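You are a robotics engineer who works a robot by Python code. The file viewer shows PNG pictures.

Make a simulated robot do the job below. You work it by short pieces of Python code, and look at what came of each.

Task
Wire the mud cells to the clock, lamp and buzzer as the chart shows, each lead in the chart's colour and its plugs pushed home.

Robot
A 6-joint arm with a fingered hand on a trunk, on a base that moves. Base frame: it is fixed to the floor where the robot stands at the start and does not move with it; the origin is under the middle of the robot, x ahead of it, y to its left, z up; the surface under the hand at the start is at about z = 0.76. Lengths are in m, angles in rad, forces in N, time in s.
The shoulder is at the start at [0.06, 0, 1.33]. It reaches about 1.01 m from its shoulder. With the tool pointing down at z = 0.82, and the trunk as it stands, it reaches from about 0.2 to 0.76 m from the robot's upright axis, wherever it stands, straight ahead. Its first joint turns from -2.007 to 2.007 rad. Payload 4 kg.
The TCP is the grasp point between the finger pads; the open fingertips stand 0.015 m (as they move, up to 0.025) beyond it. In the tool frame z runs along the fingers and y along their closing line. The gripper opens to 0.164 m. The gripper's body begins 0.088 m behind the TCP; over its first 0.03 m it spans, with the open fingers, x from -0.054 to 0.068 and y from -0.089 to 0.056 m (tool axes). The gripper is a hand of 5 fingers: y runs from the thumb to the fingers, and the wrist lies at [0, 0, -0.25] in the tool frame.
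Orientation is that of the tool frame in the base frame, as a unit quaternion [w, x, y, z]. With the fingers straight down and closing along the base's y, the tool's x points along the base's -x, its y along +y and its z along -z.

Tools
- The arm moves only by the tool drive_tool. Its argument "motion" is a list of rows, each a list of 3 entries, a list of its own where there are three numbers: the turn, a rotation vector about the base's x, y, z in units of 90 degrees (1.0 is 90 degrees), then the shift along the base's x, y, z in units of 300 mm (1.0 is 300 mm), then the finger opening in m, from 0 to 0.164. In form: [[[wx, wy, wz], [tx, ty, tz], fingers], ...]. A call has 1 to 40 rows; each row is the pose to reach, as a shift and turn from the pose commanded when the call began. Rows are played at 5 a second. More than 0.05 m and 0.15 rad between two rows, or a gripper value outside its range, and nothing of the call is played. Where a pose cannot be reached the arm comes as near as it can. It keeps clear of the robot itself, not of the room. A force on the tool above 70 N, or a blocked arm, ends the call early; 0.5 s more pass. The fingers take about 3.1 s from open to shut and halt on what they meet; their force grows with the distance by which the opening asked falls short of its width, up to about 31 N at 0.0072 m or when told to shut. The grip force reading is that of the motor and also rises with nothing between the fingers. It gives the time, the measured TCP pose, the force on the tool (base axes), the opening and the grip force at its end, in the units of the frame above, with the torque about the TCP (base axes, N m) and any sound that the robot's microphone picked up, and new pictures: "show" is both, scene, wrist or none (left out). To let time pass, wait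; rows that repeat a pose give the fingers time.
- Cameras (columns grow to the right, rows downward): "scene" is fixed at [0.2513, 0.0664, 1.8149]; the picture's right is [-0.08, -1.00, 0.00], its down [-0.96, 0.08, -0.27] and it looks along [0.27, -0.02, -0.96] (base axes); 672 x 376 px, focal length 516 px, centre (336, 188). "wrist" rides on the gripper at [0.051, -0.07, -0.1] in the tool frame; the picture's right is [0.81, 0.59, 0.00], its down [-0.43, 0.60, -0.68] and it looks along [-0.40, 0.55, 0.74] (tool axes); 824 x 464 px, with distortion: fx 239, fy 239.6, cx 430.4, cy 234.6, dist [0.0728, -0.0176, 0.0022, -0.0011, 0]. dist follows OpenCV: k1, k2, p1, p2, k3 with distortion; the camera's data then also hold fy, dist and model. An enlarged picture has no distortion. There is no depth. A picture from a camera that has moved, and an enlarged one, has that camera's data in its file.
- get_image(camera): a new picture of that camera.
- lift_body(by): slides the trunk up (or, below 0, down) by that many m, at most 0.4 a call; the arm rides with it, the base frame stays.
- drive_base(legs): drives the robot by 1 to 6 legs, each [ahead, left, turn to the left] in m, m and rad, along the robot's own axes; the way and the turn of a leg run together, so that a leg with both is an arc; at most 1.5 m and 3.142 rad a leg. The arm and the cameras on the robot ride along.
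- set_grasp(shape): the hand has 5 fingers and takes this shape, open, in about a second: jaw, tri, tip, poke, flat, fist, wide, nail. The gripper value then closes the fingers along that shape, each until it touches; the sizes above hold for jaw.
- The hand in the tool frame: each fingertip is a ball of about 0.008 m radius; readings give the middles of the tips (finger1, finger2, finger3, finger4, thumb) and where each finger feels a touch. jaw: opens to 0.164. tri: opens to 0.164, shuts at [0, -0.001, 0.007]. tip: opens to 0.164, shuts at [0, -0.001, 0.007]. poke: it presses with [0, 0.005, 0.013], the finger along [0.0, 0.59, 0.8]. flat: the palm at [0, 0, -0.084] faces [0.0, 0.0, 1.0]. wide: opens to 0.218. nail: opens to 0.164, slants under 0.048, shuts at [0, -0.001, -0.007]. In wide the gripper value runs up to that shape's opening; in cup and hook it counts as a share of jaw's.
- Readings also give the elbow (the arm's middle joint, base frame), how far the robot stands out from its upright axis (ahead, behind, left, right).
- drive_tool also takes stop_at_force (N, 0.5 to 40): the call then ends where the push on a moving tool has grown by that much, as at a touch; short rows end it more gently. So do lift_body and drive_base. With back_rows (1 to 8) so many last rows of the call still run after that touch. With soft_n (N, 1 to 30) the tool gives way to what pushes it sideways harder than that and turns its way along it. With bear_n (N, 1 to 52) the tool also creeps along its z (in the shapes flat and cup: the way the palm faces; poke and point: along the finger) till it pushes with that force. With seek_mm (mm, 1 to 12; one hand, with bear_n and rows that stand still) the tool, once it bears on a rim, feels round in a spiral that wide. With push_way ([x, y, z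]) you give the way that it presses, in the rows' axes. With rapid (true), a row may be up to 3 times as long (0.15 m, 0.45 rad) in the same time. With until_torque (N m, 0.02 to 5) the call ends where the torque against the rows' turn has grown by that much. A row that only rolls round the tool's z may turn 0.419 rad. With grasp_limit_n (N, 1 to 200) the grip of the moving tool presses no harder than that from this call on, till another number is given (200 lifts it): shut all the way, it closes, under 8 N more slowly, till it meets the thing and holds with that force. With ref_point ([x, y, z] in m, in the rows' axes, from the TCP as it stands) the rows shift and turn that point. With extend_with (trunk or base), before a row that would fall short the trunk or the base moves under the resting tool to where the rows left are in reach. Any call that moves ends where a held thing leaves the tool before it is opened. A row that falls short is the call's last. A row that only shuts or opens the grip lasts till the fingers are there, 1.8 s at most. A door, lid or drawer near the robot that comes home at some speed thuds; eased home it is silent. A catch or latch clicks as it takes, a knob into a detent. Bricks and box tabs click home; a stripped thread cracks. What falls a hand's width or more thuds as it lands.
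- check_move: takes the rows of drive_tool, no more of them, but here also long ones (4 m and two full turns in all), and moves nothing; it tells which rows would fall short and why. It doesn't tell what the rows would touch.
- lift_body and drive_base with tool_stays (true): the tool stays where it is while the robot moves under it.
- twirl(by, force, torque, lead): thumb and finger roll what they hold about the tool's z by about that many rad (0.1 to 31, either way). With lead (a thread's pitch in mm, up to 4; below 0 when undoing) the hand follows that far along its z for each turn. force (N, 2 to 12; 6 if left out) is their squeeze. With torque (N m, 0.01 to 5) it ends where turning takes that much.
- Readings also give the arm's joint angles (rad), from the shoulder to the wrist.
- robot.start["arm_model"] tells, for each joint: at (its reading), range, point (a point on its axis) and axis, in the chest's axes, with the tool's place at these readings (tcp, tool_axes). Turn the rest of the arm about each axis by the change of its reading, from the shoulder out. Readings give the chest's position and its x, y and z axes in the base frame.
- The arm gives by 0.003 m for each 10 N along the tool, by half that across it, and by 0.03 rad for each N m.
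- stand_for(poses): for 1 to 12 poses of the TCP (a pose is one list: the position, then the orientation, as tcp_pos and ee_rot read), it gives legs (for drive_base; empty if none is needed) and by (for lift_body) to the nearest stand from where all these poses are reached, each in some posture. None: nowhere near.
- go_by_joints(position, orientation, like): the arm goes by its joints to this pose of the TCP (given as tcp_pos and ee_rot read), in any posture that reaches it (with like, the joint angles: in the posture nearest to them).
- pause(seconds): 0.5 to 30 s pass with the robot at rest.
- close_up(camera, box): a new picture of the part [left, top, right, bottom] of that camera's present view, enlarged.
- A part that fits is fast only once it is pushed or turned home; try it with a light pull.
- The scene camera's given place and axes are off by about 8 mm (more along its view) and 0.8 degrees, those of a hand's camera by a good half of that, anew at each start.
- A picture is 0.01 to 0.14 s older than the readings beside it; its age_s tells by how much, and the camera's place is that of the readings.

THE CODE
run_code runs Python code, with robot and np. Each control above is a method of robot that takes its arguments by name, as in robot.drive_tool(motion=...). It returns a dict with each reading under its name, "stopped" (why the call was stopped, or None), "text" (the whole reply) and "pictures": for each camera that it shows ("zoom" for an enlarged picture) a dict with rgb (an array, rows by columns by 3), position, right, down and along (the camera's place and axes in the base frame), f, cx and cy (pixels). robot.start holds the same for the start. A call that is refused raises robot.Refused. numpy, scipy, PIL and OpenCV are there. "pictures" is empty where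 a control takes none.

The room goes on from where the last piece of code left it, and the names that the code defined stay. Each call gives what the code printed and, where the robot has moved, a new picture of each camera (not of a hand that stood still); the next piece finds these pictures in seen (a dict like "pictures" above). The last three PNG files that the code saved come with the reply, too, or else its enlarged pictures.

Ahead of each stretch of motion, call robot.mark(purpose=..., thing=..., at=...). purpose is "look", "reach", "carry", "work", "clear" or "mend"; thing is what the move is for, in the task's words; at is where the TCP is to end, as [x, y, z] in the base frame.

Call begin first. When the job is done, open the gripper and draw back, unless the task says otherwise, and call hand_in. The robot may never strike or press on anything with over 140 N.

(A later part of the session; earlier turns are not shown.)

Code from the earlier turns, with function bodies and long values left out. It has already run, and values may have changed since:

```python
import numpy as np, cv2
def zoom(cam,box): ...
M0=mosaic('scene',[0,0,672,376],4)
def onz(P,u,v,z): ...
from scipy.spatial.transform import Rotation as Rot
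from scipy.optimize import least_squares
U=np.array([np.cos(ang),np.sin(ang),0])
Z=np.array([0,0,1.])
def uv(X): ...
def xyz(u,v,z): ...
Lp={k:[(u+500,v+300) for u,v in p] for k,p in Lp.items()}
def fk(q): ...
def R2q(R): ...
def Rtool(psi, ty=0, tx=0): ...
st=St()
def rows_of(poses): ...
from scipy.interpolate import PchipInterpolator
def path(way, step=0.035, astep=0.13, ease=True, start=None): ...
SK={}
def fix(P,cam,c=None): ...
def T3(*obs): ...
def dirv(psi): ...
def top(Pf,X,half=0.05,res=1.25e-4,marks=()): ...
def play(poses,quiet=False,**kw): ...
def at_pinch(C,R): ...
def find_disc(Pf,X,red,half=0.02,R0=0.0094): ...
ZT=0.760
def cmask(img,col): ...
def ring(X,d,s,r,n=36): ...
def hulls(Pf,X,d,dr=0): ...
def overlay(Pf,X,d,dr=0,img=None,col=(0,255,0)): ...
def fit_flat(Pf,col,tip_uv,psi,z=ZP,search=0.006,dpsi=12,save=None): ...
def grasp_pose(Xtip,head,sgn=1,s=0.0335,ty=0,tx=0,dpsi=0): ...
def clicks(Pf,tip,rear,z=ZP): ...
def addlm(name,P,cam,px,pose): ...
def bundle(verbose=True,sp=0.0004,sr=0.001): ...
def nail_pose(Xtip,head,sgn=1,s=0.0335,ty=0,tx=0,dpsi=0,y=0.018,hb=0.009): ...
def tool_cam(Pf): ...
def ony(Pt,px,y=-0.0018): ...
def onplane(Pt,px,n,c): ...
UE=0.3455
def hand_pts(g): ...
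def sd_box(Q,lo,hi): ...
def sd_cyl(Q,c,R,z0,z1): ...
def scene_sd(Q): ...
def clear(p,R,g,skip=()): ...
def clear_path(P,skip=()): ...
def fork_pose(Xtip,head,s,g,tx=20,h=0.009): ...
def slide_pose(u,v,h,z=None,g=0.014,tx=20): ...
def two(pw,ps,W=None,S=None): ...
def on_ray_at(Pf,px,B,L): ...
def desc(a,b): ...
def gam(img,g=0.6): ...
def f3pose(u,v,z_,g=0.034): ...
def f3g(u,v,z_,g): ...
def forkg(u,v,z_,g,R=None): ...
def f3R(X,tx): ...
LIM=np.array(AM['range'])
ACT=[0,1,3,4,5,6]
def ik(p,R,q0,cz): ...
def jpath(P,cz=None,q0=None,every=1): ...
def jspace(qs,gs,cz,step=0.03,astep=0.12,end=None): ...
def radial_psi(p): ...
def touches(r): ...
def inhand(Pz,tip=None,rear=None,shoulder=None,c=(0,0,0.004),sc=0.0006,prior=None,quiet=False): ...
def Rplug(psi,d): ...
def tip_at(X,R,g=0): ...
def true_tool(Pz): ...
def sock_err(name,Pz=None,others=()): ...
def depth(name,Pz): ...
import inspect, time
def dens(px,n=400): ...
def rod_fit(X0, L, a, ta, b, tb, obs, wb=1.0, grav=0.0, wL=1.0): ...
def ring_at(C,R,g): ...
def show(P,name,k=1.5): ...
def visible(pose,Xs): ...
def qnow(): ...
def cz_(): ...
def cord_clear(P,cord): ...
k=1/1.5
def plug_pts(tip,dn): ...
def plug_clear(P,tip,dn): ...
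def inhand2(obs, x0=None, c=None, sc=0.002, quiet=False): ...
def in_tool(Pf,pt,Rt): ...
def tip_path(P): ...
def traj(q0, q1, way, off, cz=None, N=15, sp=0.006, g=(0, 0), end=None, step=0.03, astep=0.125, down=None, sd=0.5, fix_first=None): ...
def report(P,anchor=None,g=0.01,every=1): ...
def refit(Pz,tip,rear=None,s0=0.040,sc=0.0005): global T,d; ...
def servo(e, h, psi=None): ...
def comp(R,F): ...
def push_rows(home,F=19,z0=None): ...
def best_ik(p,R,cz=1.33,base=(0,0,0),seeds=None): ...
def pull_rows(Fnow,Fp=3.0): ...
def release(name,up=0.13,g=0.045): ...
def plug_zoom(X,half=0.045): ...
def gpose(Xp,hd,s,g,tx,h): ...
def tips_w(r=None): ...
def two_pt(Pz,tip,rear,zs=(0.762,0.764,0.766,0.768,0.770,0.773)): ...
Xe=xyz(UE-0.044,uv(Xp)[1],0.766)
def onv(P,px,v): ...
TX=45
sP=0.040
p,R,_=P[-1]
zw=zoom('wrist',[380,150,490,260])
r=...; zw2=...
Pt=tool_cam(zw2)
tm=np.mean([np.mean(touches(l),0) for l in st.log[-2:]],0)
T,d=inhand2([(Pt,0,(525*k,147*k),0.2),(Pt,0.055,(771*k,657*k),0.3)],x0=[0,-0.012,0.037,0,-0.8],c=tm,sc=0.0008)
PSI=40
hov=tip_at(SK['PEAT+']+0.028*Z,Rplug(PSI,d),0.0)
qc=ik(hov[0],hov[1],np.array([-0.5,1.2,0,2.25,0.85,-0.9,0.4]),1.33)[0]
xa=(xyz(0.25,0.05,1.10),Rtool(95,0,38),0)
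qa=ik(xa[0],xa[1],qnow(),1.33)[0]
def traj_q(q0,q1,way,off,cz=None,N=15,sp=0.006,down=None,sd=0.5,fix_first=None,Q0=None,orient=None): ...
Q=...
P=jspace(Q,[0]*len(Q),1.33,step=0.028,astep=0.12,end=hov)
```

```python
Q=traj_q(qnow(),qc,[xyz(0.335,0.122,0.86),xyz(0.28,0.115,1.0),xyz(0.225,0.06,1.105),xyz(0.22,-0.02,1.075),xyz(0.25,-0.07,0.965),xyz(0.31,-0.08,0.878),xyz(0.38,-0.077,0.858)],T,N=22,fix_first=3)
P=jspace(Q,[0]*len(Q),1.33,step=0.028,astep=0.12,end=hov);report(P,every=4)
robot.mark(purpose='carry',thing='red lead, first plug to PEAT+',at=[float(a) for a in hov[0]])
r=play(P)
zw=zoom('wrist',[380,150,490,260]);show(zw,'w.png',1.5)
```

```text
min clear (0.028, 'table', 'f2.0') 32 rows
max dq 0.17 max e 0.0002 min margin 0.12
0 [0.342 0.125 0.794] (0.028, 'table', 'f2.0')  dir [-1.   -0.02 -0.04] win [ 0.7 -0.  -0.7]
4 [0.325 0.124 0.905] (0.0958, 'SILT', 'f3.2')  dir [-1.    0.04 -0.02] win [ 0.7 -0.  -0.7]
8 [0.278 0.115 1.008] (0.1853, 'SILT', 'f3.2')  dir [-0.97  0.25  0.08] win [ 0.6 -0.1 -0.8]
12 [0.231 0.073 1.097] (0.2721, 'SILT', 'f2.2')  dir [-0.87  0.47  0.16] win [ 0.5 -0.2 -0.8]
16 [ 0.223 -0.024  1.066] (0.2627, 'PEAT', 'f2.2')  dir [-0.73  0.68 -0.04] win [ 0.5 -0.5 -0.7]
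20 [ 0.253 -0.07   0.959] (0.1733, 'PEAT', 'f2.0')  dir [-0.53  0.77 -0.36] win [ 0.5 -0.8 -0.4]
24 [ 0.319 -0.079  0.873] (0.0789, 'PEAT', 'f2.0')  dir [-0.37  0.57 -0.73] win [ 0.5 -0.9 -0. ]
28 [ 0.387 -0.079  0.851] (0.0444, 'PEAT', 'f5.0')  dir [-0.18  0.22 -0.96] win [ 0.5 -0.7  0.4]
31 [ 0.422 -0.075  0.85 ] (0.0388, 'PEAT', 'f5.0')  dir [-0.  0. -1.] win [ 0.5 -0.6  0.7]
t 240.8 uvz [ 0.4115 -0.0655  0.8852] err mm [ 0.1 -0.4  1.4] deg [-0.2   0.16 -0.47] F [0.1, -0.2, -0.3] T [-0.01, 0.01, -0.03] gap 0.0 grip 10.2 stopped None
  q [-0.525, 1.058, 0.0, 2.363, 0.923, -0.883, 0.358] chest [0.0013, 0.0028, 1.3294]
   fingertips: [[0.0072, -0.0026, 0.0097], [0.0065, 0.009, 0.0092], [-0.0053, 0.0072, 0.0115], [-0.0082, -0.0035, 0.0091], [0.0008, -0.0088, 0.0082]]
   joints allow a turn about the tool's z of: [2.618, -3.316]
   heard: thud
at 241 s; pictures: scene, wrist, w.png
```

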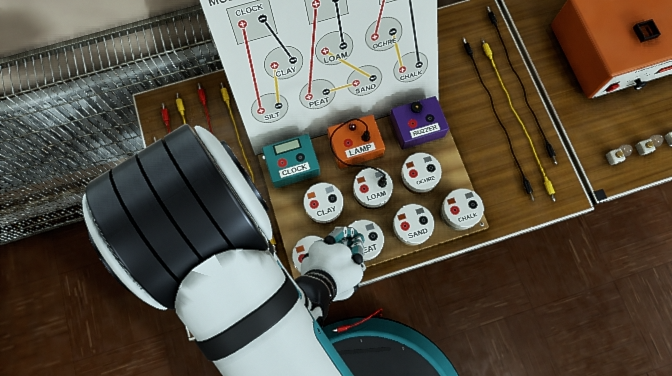

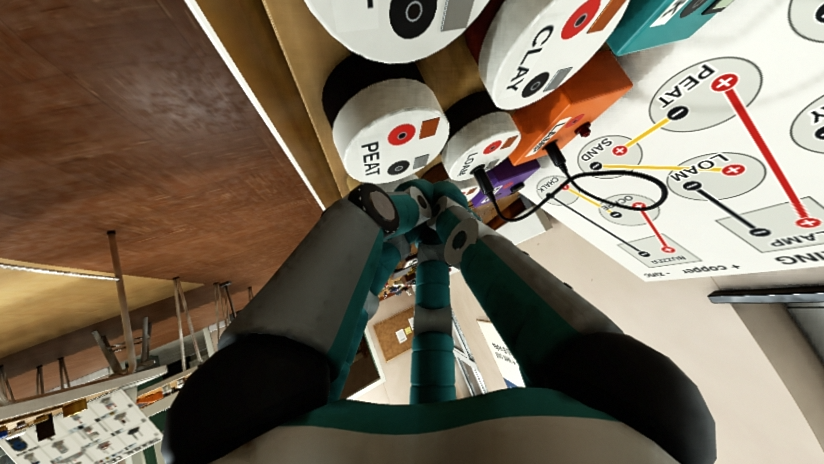

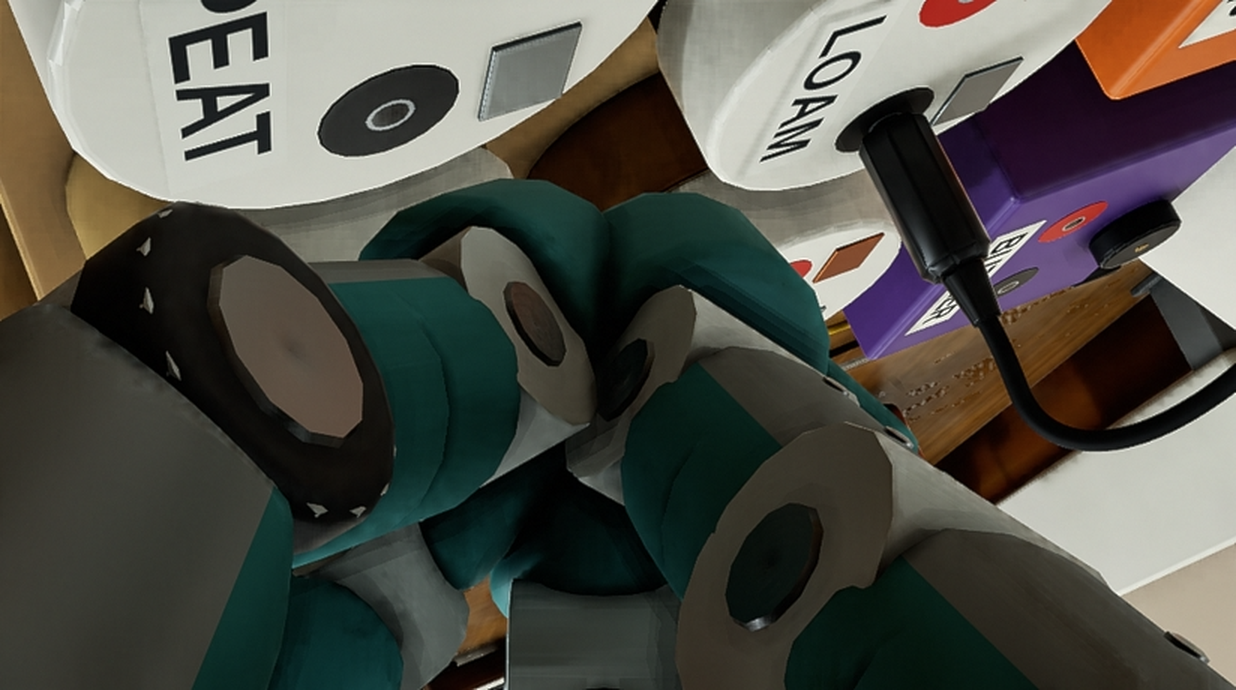

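```python
zs=zoom('scene',[310,280,430,360]);show(zs,'a.png',2)
print(robot.start['text'][:1500])
```

```text
clock: 0.0
tcp_pos: [0.4118, -0.2791, 1.0654]
ee_rot: [0.0, 0.0, 1.0, 0.0]
force: [0.9, 0.5, 0.1]
torque: [-0.01, 0.03, 0.0]
finger_gap: 0.1638
finger_force: 0.0
shape: jaw
fingertips: [[0.0844, -0.028, 0.007], [0.0533, 0.073, 0.0067], [-0.0529, 0.0732, 0.0066], [-0.0853, -0.0275, 0.0068], [-0.0002, -0.0901, 0.0068]]
joint angles: [0.668, 0.452, 0.0, 2.093, 0.0, 0.595, -2.239]
elbow: [0.2095, -0.1173, 1.6293]
trunk travel left (down, up): [-0.858, 0.132]
robot x, y, heading: [0.0017, 0.0022, 0.003]
stands out: [0.51, 0.308, 0.308, 0.377]
chest position: [0.0011, -0.0011, 1.3289]
chest axes: [[1.0, 0.0, -0.001], [0.0, 1.0, 0.0002], [0.001, -0.0002, 1.0]]
at 241 s; pictures: a.png
```

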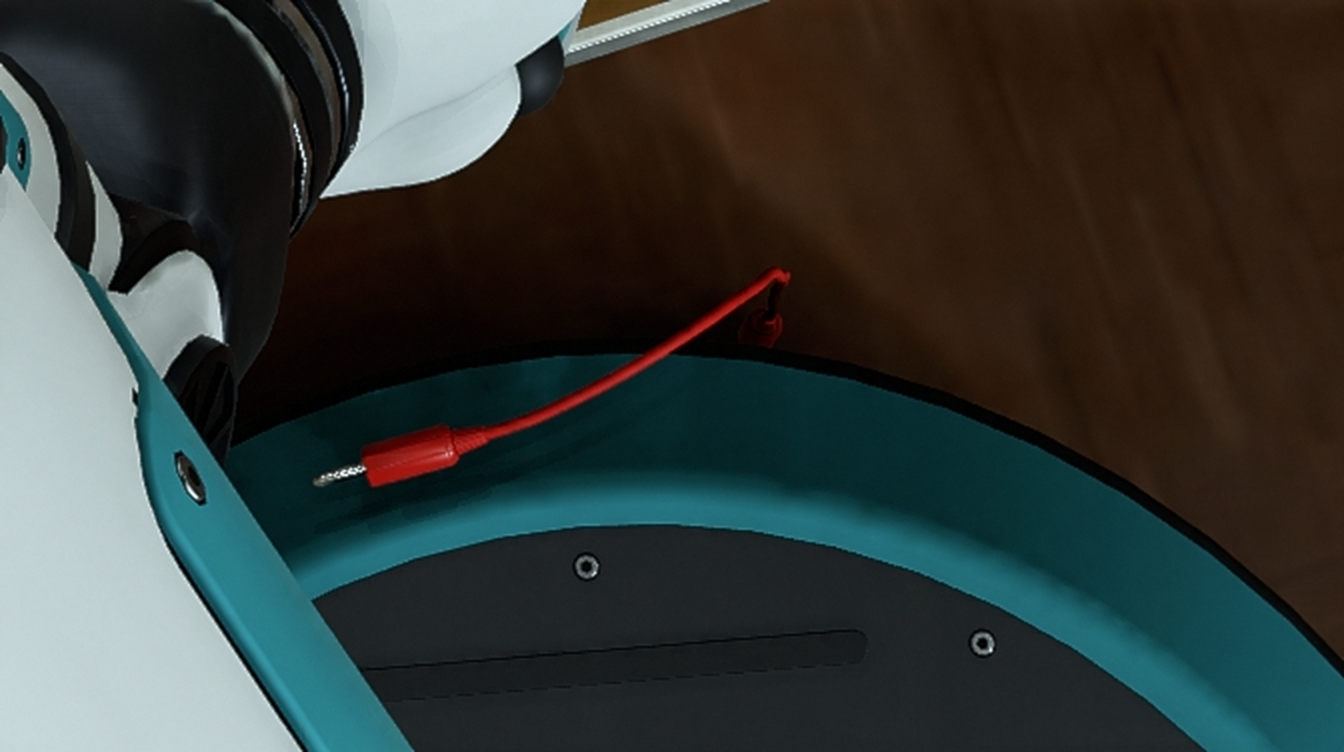

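```python
z1=zoom('scene',[325,318,365,340]);show(z1,'a.png',2);z2=zoom('scene',[362,302,402,324]);show(np.clip((z2['rgb']/255.)**0.6*255,0,255).astype('uint8'),'b.png',2)
Sf=fix(zs,'scene')
for z in (0.1,0.2,0.25,0.3,0.35,0.4):
    a=onz(Sf,156.5,241.5,z);b=onz(Sf,244,216.5,z);h=onz(Sf,381,164,z);c=onz(Sf,390,137,z);print(z,a.round(3),b.round(3),np.linalg.norm(a-b).round(4),'hang',h.round(3),'bend',c.round(3),np.linalg.norm(c[:2]).round(3))
print(z1['f'],z2['f'])
```

```text
0.1 [0.272 0.084 0.1  ] [0.283 0.023 0.1  ] 0.0617 hang [ 0.31  -0.073  0.1  ] bend [ 0.328 -0.081  0.1  ] 0.337
0.2 [0.271 0.083 0.2  ] [0.282 0.026 0.2  ] 0.0581 hang [ 0.307 -0.065  0.2  ] bend [ 0.323 -0.072  0.2  ] 0.331
0.25 [0.27  0.083 0.25 ] [0.281 0.028 0.25 ] 0.0563 hang [ 0.306 -0.061  0.25 ] bend [ 0.321 -0.068  0.25 ] 0.329
0.3 [0.27  0.082 0.3  ] [0.28  0.029 0.3  ] 0.0545 hang [ 0.304 -0.056  0.3  ] bend [ 0.319 -0.063  0.3  ] 0.326
0.35 [0.27  0.082 0.35 ] [0.279 0.03  0.35 ] 0.0527 hang [ 0.302 -0.052  0.35 ] bend [ 0.317 -0.059  0.35 ] 0.323
0.4 [0.269 0.082 0.4  ] [0.279 0.032 0.4  ] 0.0509 hang [ 0.301 -0.048  0.4  ] bend [ 0.315 -0.055  0.4  ] 0.32
8257.5 8257.5
at 241 s; pictures: a.png, b.png
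```

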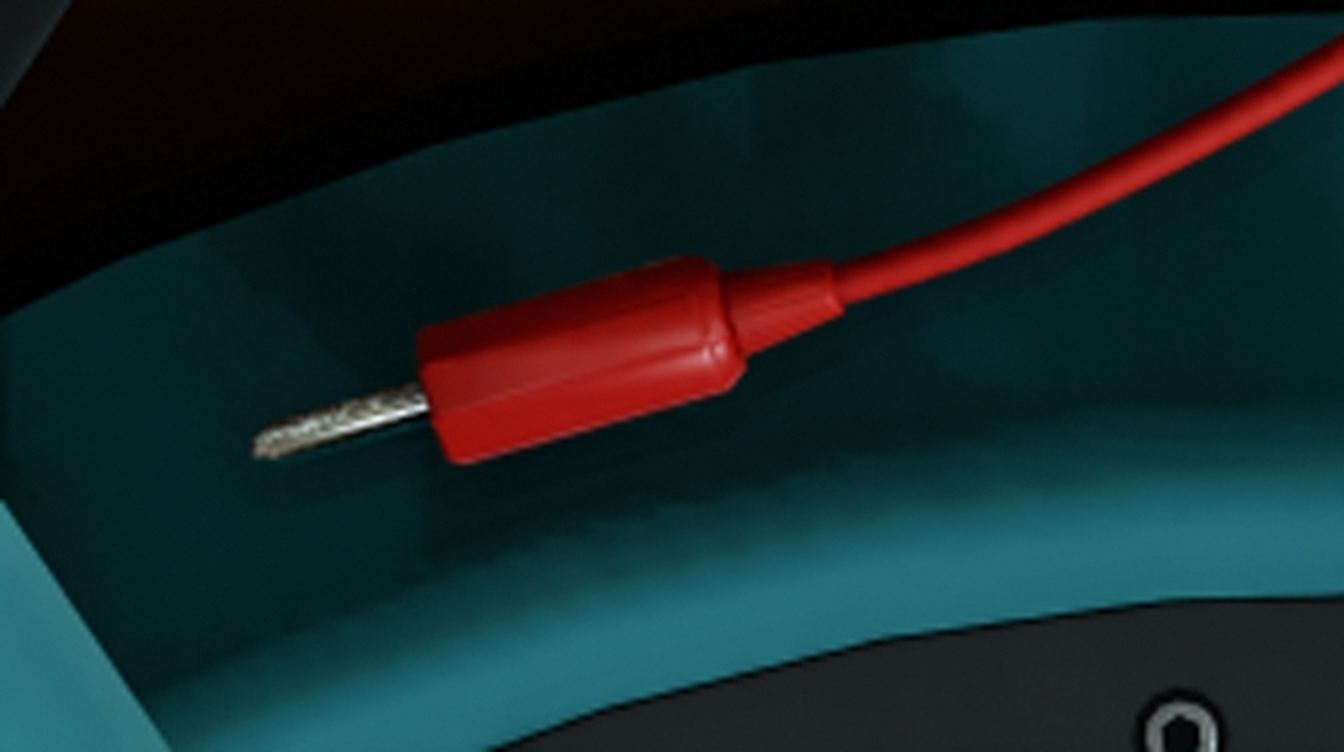

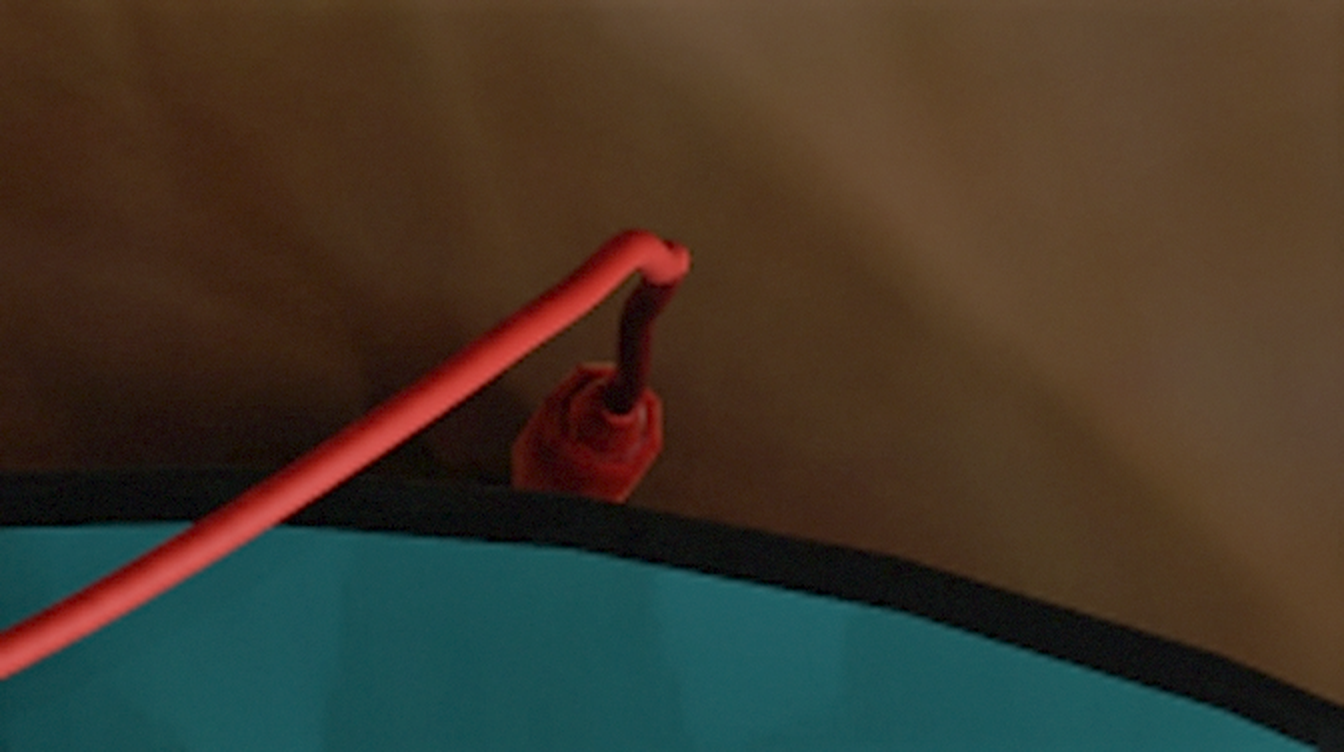

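```python
def Rw(yaw,ty=0,tx=0): return Rtool(yaw-12.95,ty,tx)
def quat(R): return [float(a) for a in R2q(R)]
for nm,p,R in (('on base, vertical',[0.277,0.045,0.30],Rw(10)),('on base +3cm',[0.277,0.045,0.33],Rw(10)),('on base +8cm',[0.277,0.045,0.38],Rw(10)),
               ('cord, pointing back',[0.335,-0.065,0.17],Rw(80,0,55)),('cord +3',[0.36,-0.07,0.17],Rw(80,0,55)),('floor 0.45',[0.45,-0.07,0.015],Rw(80,0,0)),('floor 0.55 tilt',[0.55,-0.07,0.02],Rw(80,0,45)),('floor 0.55 tilt out',[0.6,-0.07,0.02],Rw(-100,0,45))):
    r=robot.stand_for(poses=[list(p)+quat(R)]);print(nm,'|',r['text'].replace('\n',' ; ')[:300])
    try:
        r=robot.check_move(motion=rows_of([(np.array(p),R,0.03)]));print('    ',r['text'].replace('\n',' ; ')[:600])
    except Exception as ex: print('   ',ex)
```

```text
on base, vertical | legs: [] ; by: -0.3
     would fall short: row 1 (row 1: the arm is stretched; short by 0.075 m and 0.14 rad; the last pose is in reach with the trunk moved by -0.15 m; with extend_with the robot looks for a place from which the rows are in reach) ; fingertips at the last pose, as now bent (base frame): [[0.283, 0.048, 0.29], [0.284, 0.037, 0.291], [0.273, 0.037, 0.289], [0.267, 0.046, 0.291], [0.275, 0.054, 0.292]]
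on base +3cm | legs: [] ; by: -0.2
     would fall short: row 1 (row 1: the arm is stretched; short by 0.045 m and 0.087 rad; the last pose is in reach with the trunk moved by -0.1 m; with extend_with the robot looks for a place from which the rows are in reach) ; fingertips at the last pose, as now bent (base frame): [[0.283, 0.048, 0.32], [0.284, 0.037, 0.321], [0.273, 0.037, 0.319], [0.267, 0.046, 0.321], [0.275, 0.054, 0.322]]
on base +8cm | legs: [] ; by: -0.2
     every row is in reach ; fingertips at the last pose, as now bent (base frame): [[0.283, 0.048, 0.37], [0.284, 0.037, 0.371], [0.273, 0.037, 0.369], [0.267, 0.046, 0.371], [0.275, 0.054, 0.372]]
cord, pointing back | legs: [] ; by: -0.7
     would fall short: row 1 (row 1: the arm can't take that pose from this posture; short by 0.392 m and 0.96 rad; the last pose is in reach with the trunk moved by -0.55 m; with extend_with the robot looks for a place from which the rows are in reach) ; fingertips at the last pose, as now bent (base frame): [[0.327, -0.057, 0.166], [0.334, -0.059, 0.157], [0.329, -0.069, 0.158], [0.324, -0.073, 0.167], [0.323, -0.063, 0.173]]
cord +3 | legs: [] ; by: -0.7
     would fall short: row 1 (row 1: the arm can't take that pose from this posture; short by 0.393 m and 0.96 rad; the last pose is in reach with the trunk moved by -0.55 m; with extend_with the robot looks for a place from which the rows are in reach) ; fingertips at the last pose, as now bent (base frame): [[0.352, -0.062, 0.166], [0.359, -0.064, 0.157], [0.354, -0.074, 0.158], [0.349, -0.078, 0.167], [0.348, -0.068, 0.173]]
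floor 0.45 | legs: [] ; by: -0.6
     would fall short: row 1 (row 1: the arm is stretched; short by 0.385 m and 0.367 rad; the last pose is in reach with the trunk moved by -0.5 m; with extend_with the robot looks for a place from which the rows are in reach) ; fingertips at the last pose, as now bent (base frame): [[0.449, -0.063, 0.005], [0.46, -0.066, 0.006], [0.456, -0.076, 0.004], [0.445, -0.079, 0.006], [0.441, -0.069, 0.007]]
floor 0.55 tilt | legs: [[0.15, -0.375, 0.0]] ; by: -0.8
     would fall short: row 1 (row 1: joint 4 at its end (1 is at the shoulder); short by 0.459 m and 0.82 rad; no clear posture reaches the last pose from here; with extend_with the robot looks for a place from which the rows are in reach) ; fingertips at the last pose, as now bent (base frame): [[0.543, -0.062, 0.014], [0.551, -0.064, 0.007], [0.546, -0.075, 0.007], [0.54, -0.078, 0.016], [0.538, -0.068, 0.021]]
floor 0.55 tilt out | legs: [[0.0, 0.15, 0.0]] ; by: -0.7
     would fall short: row 1 (row 1: the arm is stretched; short by 0.425 m and 1.344 rad; no clear posture reaches the last pose from here; with extend_with the robot looks for a place from which the rows are in reach) ; fingertips at the last pose, as now bent (base frame): [[0.607, -0.079, 0.014], [0.599, -0.076, 0.007], [0.603, -0.066, 0.007], [0.61, -0.063, 0.016], [0.612, -0.072, 0.021]]
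at 241 s; pictures: scene, wrist
```

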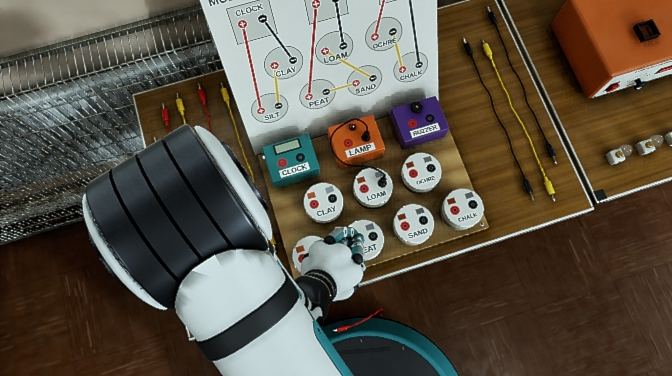

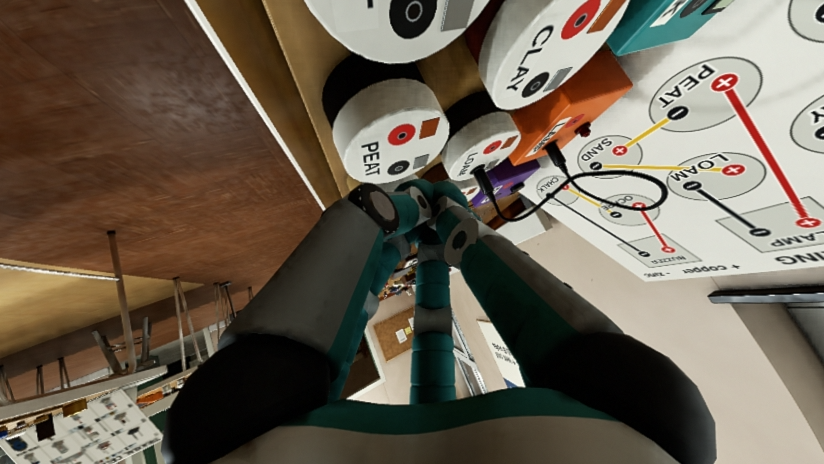

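```python
for z in (0.30,0.29,0.28,0.27,0.26,0.25,0.24,0.22,0.20,0.15):
    r=robot.stand_for(poses=[[0.277,0.045,z]+quat(Rw(10))]);print(z,r['text'].replace('\n',' ; ')[:200])
print({k_:v for k_,v in robot.start['arm_model'].items()} if isinstance(robot.start['arm_model'],dict) else robot.start['arm_model'])
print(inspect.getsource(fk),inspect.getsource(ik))
```

```text
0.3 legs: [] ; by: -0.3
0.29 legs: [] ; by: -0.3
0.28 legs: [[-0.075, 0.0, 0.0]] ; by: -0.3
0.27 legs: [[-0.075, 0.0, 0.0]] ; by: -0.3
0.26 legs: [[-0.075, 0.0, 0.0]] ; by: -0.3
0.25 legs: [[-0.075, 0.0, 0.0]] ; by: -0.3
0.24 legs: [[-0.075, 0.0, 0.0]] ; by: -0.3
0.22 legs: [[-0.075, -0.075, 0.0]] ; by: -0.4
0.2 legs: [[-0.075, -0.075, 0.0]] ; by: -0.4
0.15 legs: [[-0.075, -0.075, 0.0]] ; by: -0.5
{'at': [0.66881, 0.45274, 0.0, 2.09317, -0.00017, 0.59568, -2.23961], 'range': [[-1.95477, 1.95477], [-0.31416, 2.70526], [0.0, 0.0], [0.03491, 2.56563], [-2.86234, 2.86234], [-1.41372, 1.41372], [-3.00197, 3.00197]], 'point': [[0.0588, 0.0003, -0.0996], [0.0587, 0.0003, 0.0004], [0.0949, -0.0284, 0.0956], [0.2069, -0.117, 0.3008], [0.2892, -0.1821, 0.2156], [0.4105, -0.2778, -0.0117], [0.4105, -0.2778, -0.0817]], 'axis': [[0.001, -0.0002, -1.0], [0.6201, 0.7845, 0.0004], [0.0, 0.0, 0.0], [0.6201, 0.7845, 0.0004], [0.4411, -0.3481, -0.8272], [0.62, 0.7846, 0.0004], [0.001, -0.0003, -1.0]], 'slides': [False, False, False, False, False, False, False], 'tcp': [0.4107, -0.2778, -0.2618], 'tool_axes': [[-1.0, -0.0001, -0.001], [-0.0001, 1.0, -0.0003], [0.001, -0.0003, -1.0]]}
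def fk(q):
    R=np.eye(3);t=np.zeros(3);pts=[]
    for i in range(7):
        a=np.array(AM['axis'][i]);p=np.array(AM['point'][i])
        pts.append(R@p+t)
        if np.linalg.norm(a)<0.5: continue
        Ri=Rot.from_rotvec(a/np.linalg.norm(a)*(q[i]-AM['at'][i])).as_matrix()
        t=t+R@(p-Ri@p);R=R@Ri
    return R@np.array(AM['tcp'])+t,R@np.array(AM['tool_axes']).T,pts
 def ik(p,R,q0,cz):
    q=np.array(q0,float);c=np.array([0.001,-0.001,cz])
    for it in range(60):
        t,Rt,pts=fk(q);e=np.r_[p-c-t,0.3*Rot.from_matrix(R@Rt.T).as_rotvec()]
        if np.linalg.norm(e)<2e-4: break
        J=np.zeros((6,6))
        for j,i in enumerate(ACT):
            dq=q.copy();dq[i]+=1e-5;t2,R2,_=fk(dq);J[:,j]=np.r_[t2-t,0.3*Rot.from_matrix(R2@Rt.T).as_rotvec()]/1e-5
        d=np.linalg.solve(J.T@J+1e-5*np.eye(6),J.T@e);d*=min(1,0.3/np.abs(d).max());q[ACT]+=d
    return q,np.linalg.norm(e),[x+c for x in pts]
at 241 s; pictures: scene, wrist
```

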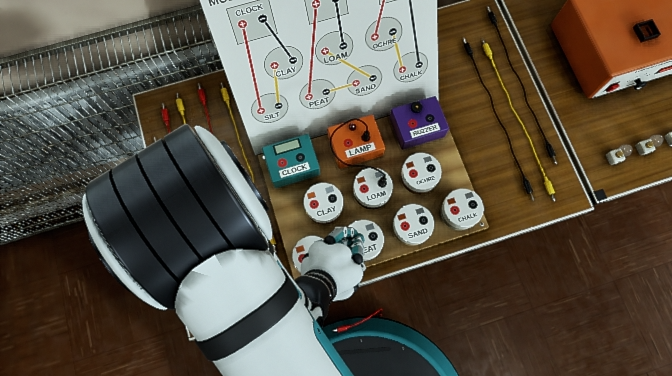

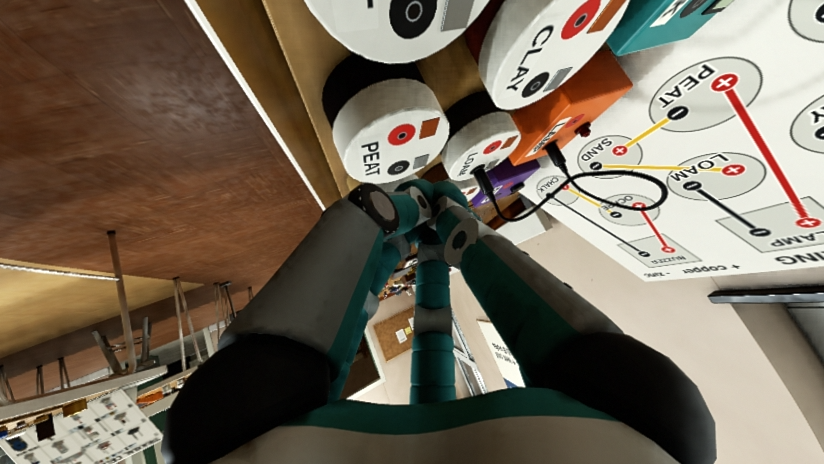

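```python
S1=fix(z1,'scene')
for z in (0.25,0.26,0.27,0.28,0.29):
    a=onz(S1,126,226,z);b=onz(S1,419,143.5,z);print(z,a.round(4),b.round(4),np.linalg.norm(a-b).round(4))
def ok_pose(p,R,g=0.0):
    r=robot.check_move(motion=rows_of([(np.array(p),R,g)]));t=r['text'];return ('every row' in t) or ('in reach with the trunk' in t)
def lowest(x,y,R,g=0.0,lo=0.05,hi=0.36):
    for i in range(8):
        m=(lo+hi)/2
        if ok_pose([x,y,m],R,g): hi=m
        else: lo=m
    return round(hi,4)
t0=time.time()
for rr in (0.22,0.28,0.30,0.315,0.33,0.35):
    print(rr,lowest(rr*np.cos(0.16),rr*np.sin(0.16),Rw(10)))
print(time.time()-t0)
```

```text
0.25 [0.2705 0.0827 0.25  ] [0.2806 0.0283 0.25  ] 0.0553
0.26 [0.2704 0.0826 0.26  ] [0.2804 0.0285 0.26  ] 0.055
0.27 [0.2703 0.0825 0.27  ] [0.2803 0.0288 0.27  ] 0.0546
0.28 [0.2702 0.0824 0.28  ] [0.2802 0.029  0.28  ] 0.0543
0.29 [0.2702 0.0823 0.29  ] [0.28   0.0293 0.29  ] 0.0539
0.22 0.2825
0.28 0.2825
0.3 0.2825
0.315 0.2813
0.33 0.2704
0.35 0.2365
22.41975474357605
at 241 s; pictures: scene, wrist
```

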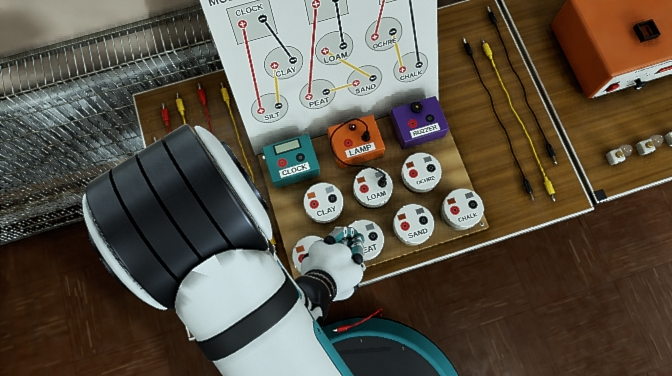

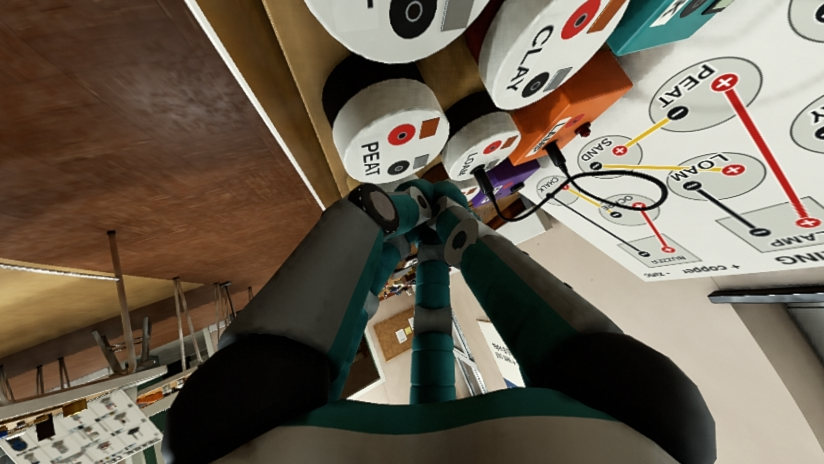

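```python
M0f=fix(M0,'scene');LEAD={}
for n_ in Lp:
    print(n_,end=' ');LEAD[n_]=clicks(M0f,Lp[n_][0],Lp[n_][3],z=ZT+0.006)
Xp,hd=LEAD['R2'];hd%=360
hov=gpose(Xp,hd,0.060,0.032,24,0.03)
print(best_ik(*hov[:2],seeds=[[-0.4,1.4,0,1.3,0.2,1.0,0.1]]),clear(*hov))
q1=ik(hov[0],hov[1],np.array([-0.5,1.4,0,1.3,0.2,0.9,0.1]),1.33)[0]
Q=traj_q(qnow(),q1,[xyz(0.42,-0.02,0.915),xyz(0.47,0.08,0.90),xyz(0.51,0.14,0.85)],np.zeros(3),N=14)
P=jspace(Q,np.interp(np.arange(14),[0,6,13],[0.0,0.032,0.032]),1.33,step=0.035,astep=0.13,end=hov);clear_path(P);jpath(P,every=0)
print(visible(hov,[Xp-s*dirv(hd) for s in (0,0.018,0.03,0.045,0.055)]))
```

```text
Y1 tip [0.3766 0.2603 0.766 ] heading 178.2 len 0.054
R1 tip [0.4503 0.2314 0.766 ] heading 177.7 len 0.0541
Y2 tip [0.4633 0.19   0.766 ] heading 179.2 len 0.0553
R2 tip [0.4689 0.1427 0.766 ] heading 178.9 len 0.0541
R3 tip [0.3926 0.1229 0.766 ] heading 178.4 len 0.0547
Y3 tip [0.4586 0.08   0.766 ] heading -180.0 len 0.0547
K1 tip [ 0.4017 -0.4073  0.766 ] heading -179.9 len 0.0551
K2 tip [ 0.3975 -0.4663  0.766 ] heading 178.9 len 0.0546
Y4 tip [ 0.3855 -0.5057  0.766 ] heading 178.9 len 0.0546
K3 tip [ 0.461  -0.5421  0.766 ] heading 178.0 len 0.0549
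(np.float64(0.0), np.float64(-0.51), [-0.5, 1.35, 0.0, 1.3, 0.15, 0.9, 0.17]) (0.021, 'table', 'f2.0')
min clearance (0.021, 'table', 'f2.0', 13) of 14 rows
max dq 0.15 max e 0.0002 min margin 0.15
[0.0085 0.0021 0.0035 0.0026 0.0018]
at 241 s; pictures: none, as the robot has not moved
```

```python
robot.mark(purpose='reach',thing='red lead for PEAT+ to LAMP+, first plug',at=[float(a) for a in hov[0]])
r=play(P,grasp_limit_n=200)
zw=zoom('wrist',[360,130,520,290]);o=overlay(fix(zw,'wrist'),Xp,dirv(hd));show(o,'w.png',1.5)
```

```text
t 242.6 uvz [0.4637 0.0683 0.9042] err mm [-32.5 -82.9  99.9] deg [  2.55 -31.09 -36.49] F [0.2, -0.4, 0.0] T [0.01, -0.01, 0.02] gap 0.0317 grip 0.1 stopped None
  q [-0.431, 0.803, 0.0, 2.204, 0.775, -0.019, 0.08] chest [0.0014, 0.0027, 1.3294]
   fingertips: [[0.022, -0.007, 0.0051], [0.0135, 0.0187, 0.007], [-0.0144, 0.0186, 0.0063], [-0.022, -0.0073, 0.0068], [-0.0002, -0.0241, 0.0064]]
   out of reach, approached as far as the arm can: row 7 (row 7: the arm can't take that pose from this posture; short by 0.015 m and 0.07 rad)
   joints allow a turn about the tool's z of: [4.363, -3.665]
at 243 s; pictures: scene, wrist, w.png
```

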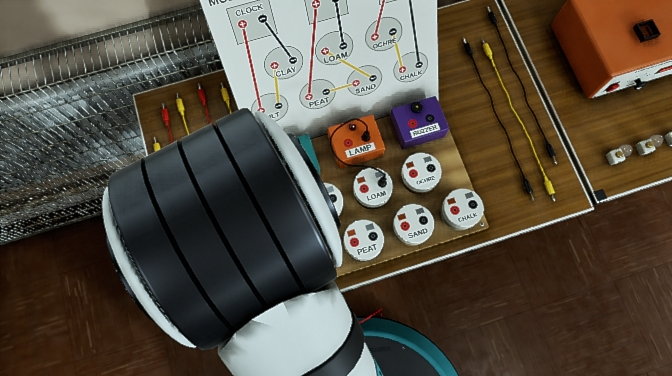

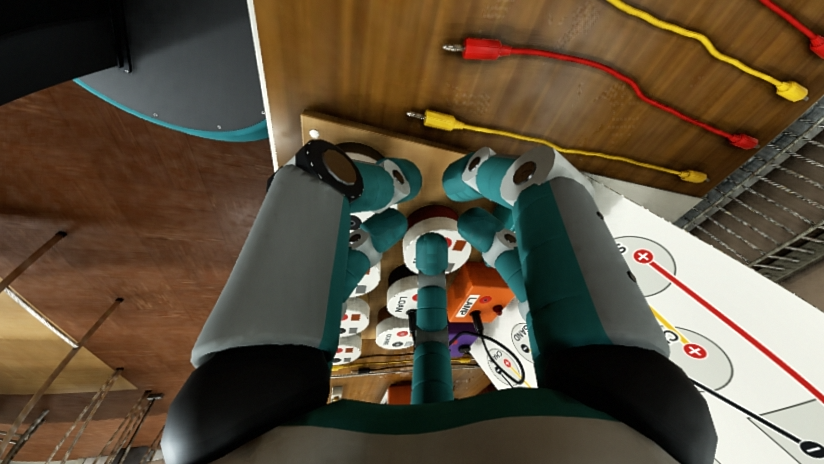

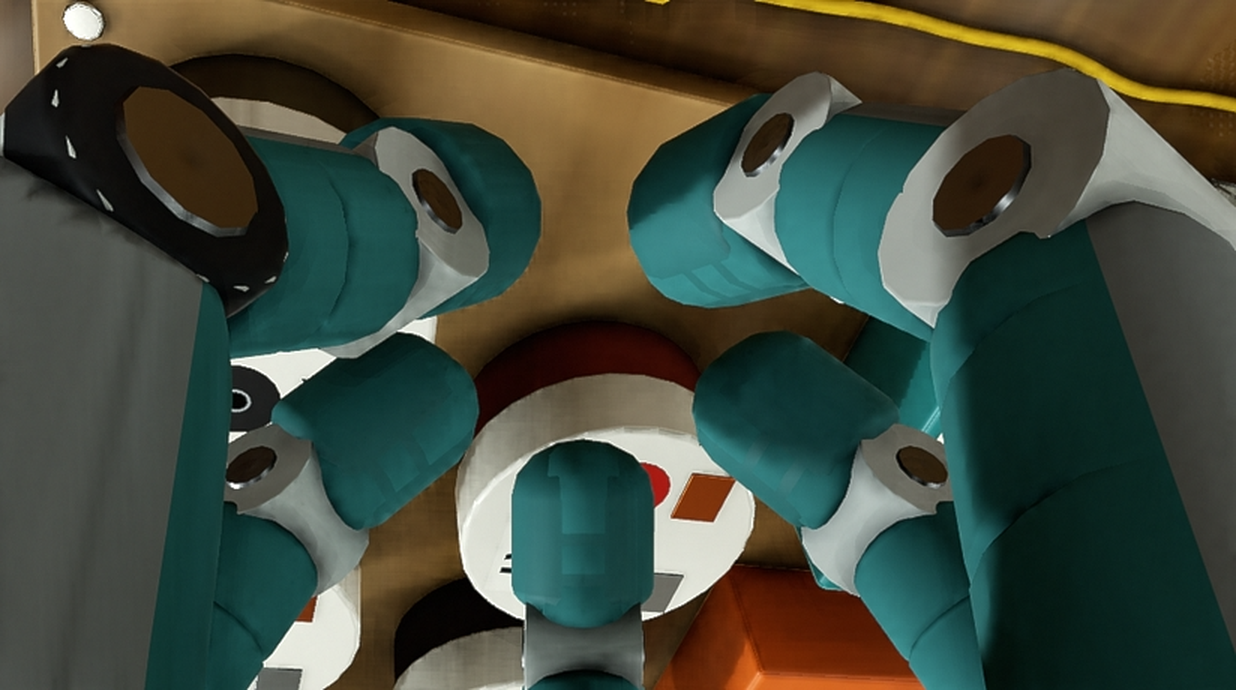

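```python
st.p,st.R=st.mp.copy(),st.mR.copy()
_play=play
def play(poses,quiet=False,**kw):
    r=_play(poses,quiet=quiet,**kw)
    if 'out of reach' in r['text'] or 'now the measured' in r['text']: st.p,st.R=st.mp.copy(),st.mR.copy();print('   (resynced)')
    return r
def okpath(P):
    t=robot.check_move(motion=rows_of(P[:40]))['text'].split('\n')[0]
    if 'every row' not in t: print(t)
    return 'every row' in t
qa=qnow();qa[5]+=0.25;qa[3]-=0.2;qa[1]+=0.09;qa[4]-=0.08;qa[0]-=0.03
P=jspace([qnow(),qa,0.4*qa+0.6*q1-np.array([0,0.06,0,0,0,0,0]),q1],[0.032]*4,1.33,step=0.03,astep=0.12,end=hov);clear_path(P);print([uv(x[0]).round(3) for x in P])
if okpath(P):
    r=play(P)
    zw=zoom('wrist',[360,130,520,290]);o=overlay(fix(zw,'wrist'),Xp,dirv(hd));show(o,'w.png',1.5)
```

```text
min clearance (0.021, 'table', 'f2.0', 9) of 10 rows
[array([0.469, 0.081, 0.901]), array([0.479, 0.105, 0.896]), array([0.491, 0.129, 0.891]), array([0.507, 0.149, 0.886]), array([0.523, 0.162, 0.881]), array([0.535, 0.167, 0.873]), array([0.538, 0.166, 0.858]), array([0.532, 0.159, 0.837]), array([0.52 , 0.148, 0.815]), array([0.514, 0.142, 0.804])]
t 245.0 uvz [0.5124 0.1412 0.8034] err mm [-1.4 -1.  -0.9] deg [-0.24  0.35  0.08] F [0.9, 0.0, -0.6] T [0.03, -0.01, -0.01] gap 0.0322 grip 0.1 stopped None
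  q [-0.496, 1.339, 0.0, 1.319, 0.145, 0.895, 0.171] chest [0.0025, 0.0026, 1.3296]
   fingertips: [[0.0232, -0.0065, 0.0066], [0.0139, 0.0204, 0.0072], [-0.0133, 0.0201, 0.0059], [-0.0232, -0.0075, 0.0077], [-0.0002, -0.0241, 0.0064]]
   joints allow a turn about the tool's z of: [2.793, -3.142]
at 245 s; pictures: scene, wrist, w.png
```

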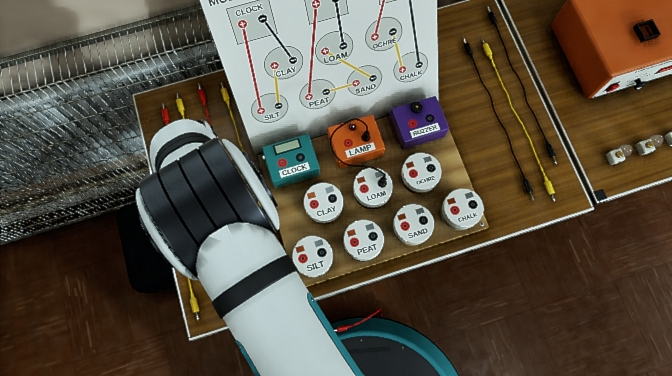

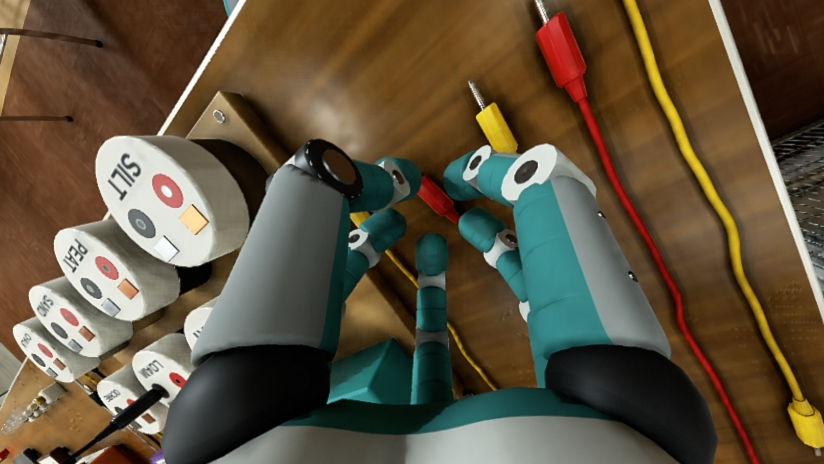

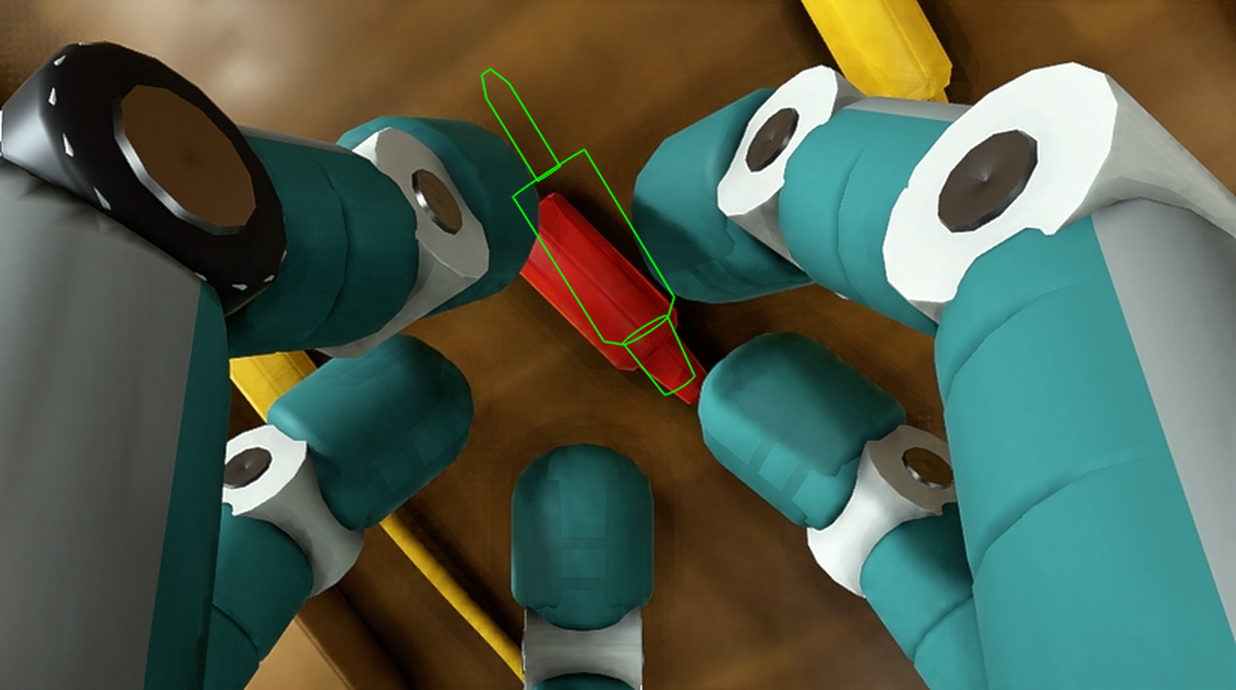

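```python
Wf=fix(zw,'wrist');a=onz(Wf,700*k,392*k,0.766);b=onz(Wf,530*k,228*k,0.766);dd=uv(b-a);hd=np.degrees(np.arctan2(dd[1],dd[0]))%360;Xp=a+0.055*dirv(hd);print(uv(Xp),hd,np.linalg.norm(dd))
Xp,hd=fit_flat(Wf,'r',uv(Xp)[:2],hd,z=0.766,search=0.002,dpsi=6,save='a.png') if True else (Xp,hd)
```

```text
[0.4732 0.1308 0.766 ] 193.7433445391977 0.03666734993847209
Traceback (most recent call last):
  File "code136", line 2, in <module>
    Xp,hd=fit_flat(Wf,'r',uv(Xp)[:2],hd,z=0.766,search=0.002,dpsi=6,save='a.png') if True else (Xp,hd)
          ~~~~~~~~^^^^^^^^^^^^^^^^^^^^^^^^^^^^^^^^^^^^^^^^^^^^^^^^^^^^^^^^^^^^^^^
  File "code20", line 22, in fit_flat
    m,occ=cmask(Pf['rgb'],col);w=np.where(m,1.0,-1.0)*(~occ)
          ~~~~~^^^^^^^^^^^^^^^
  File "code20", line 8, in cmask
    return m,ndi.binary_dilation(occ,iterations=3)
           ^
UnboundLocalError: cannot access local variable 'm' where it is not associated with a value
at 245 s; pictures: none, as the robot has not moved
```

```python
def fpose(F,head,g,tx):
    # F: midpoint of fingers 2 and 3
    R=Rtool(head-90,0,tx);return F-R@np.array([0,0.809*(g/2+0.008),0.0065]),R,g
def Fat(X,hd,s,h): F=X-s*dirv(hd);return np.r_[F[:2],ZT+h]
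S0=0.032;vE=0.136;Fe=xyz(UE+0.052-S0,vE,ZT+0.0092)
P=[fpose(Fat(Xp,hd,0.060,0.023),184,0.032,24),fpose(Fat(Xp,hd,0.060,0.014),188,0.032,24),fpose(Fat(Xp,hd,0.060,0.010),190,0.028,24),fpose(Fat(Xp,hd,0.059,0.0092),190,0.020,25)]
P+=path([fpose(Fat(Xp,hd,0.052,0.0092),190,0.020,25),fpose(xyz(0.48,0.138,ZT+0.0092),183,0.020,25),fpose(xyz(0.43,vE,ZT+0.0092),180,0.020,25),fpose(Fe,180,0.020,25)],start=P[-1],step=0.014)
robot.mark(purpose='work',thing='red lead: slide first plug to the table edge',at=[float(a) for a in P[-1][0]])
r=play(P);print(tips_w())
Xe=xyz(UE-S0,vE,0.766)
zw=zoom('wrist',[360,130,520,290]);o=overlay(fix(zw,'wrist'),Xe,dirv(180));show(o,'w.png',1.5)
```

```text
t 248.9 uvz [0.3522 0.137  0.7804] err mm [-3.   0.3 -0.8] deg [-0.06 -0.    0.29] F [0.5, 1.2, 3.9] T [0.02, -0.07, -0.02] gap 0.0203 grip 0.2 stopped None
  q [-0.583, 1.241, 0.0, 1.801, 0.291, 0.529, 0.068] chest [0.0019, 0.0034, 1.3291]
   fingertips: [[0.0171, -0.0051, 0.006], [0.0099, 0.0138, 0.0073], [-0.0109, 0.0154, 0.0069], [-0.0166, -0.0064, 0.0059], [0.0003, -0.018, 0.0061]]
   touch: [-, [0.0048, 0.015, 0.0138], [-0.0061, 0.0155, 0.0147], -, -]
   joints allow a turn about the tool's z of: [2.793, -2.967]
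[[0.3449 0.154  0.7771]
 [0.3615 0.1469 0.7679]
 [0.3632 0.1261 0.7676]
 [0.3439 0.1203 0.7778]
 [0.3333 0.1372 0.7825]]
at 249 s; pictures: scene, wrist, w.png
```

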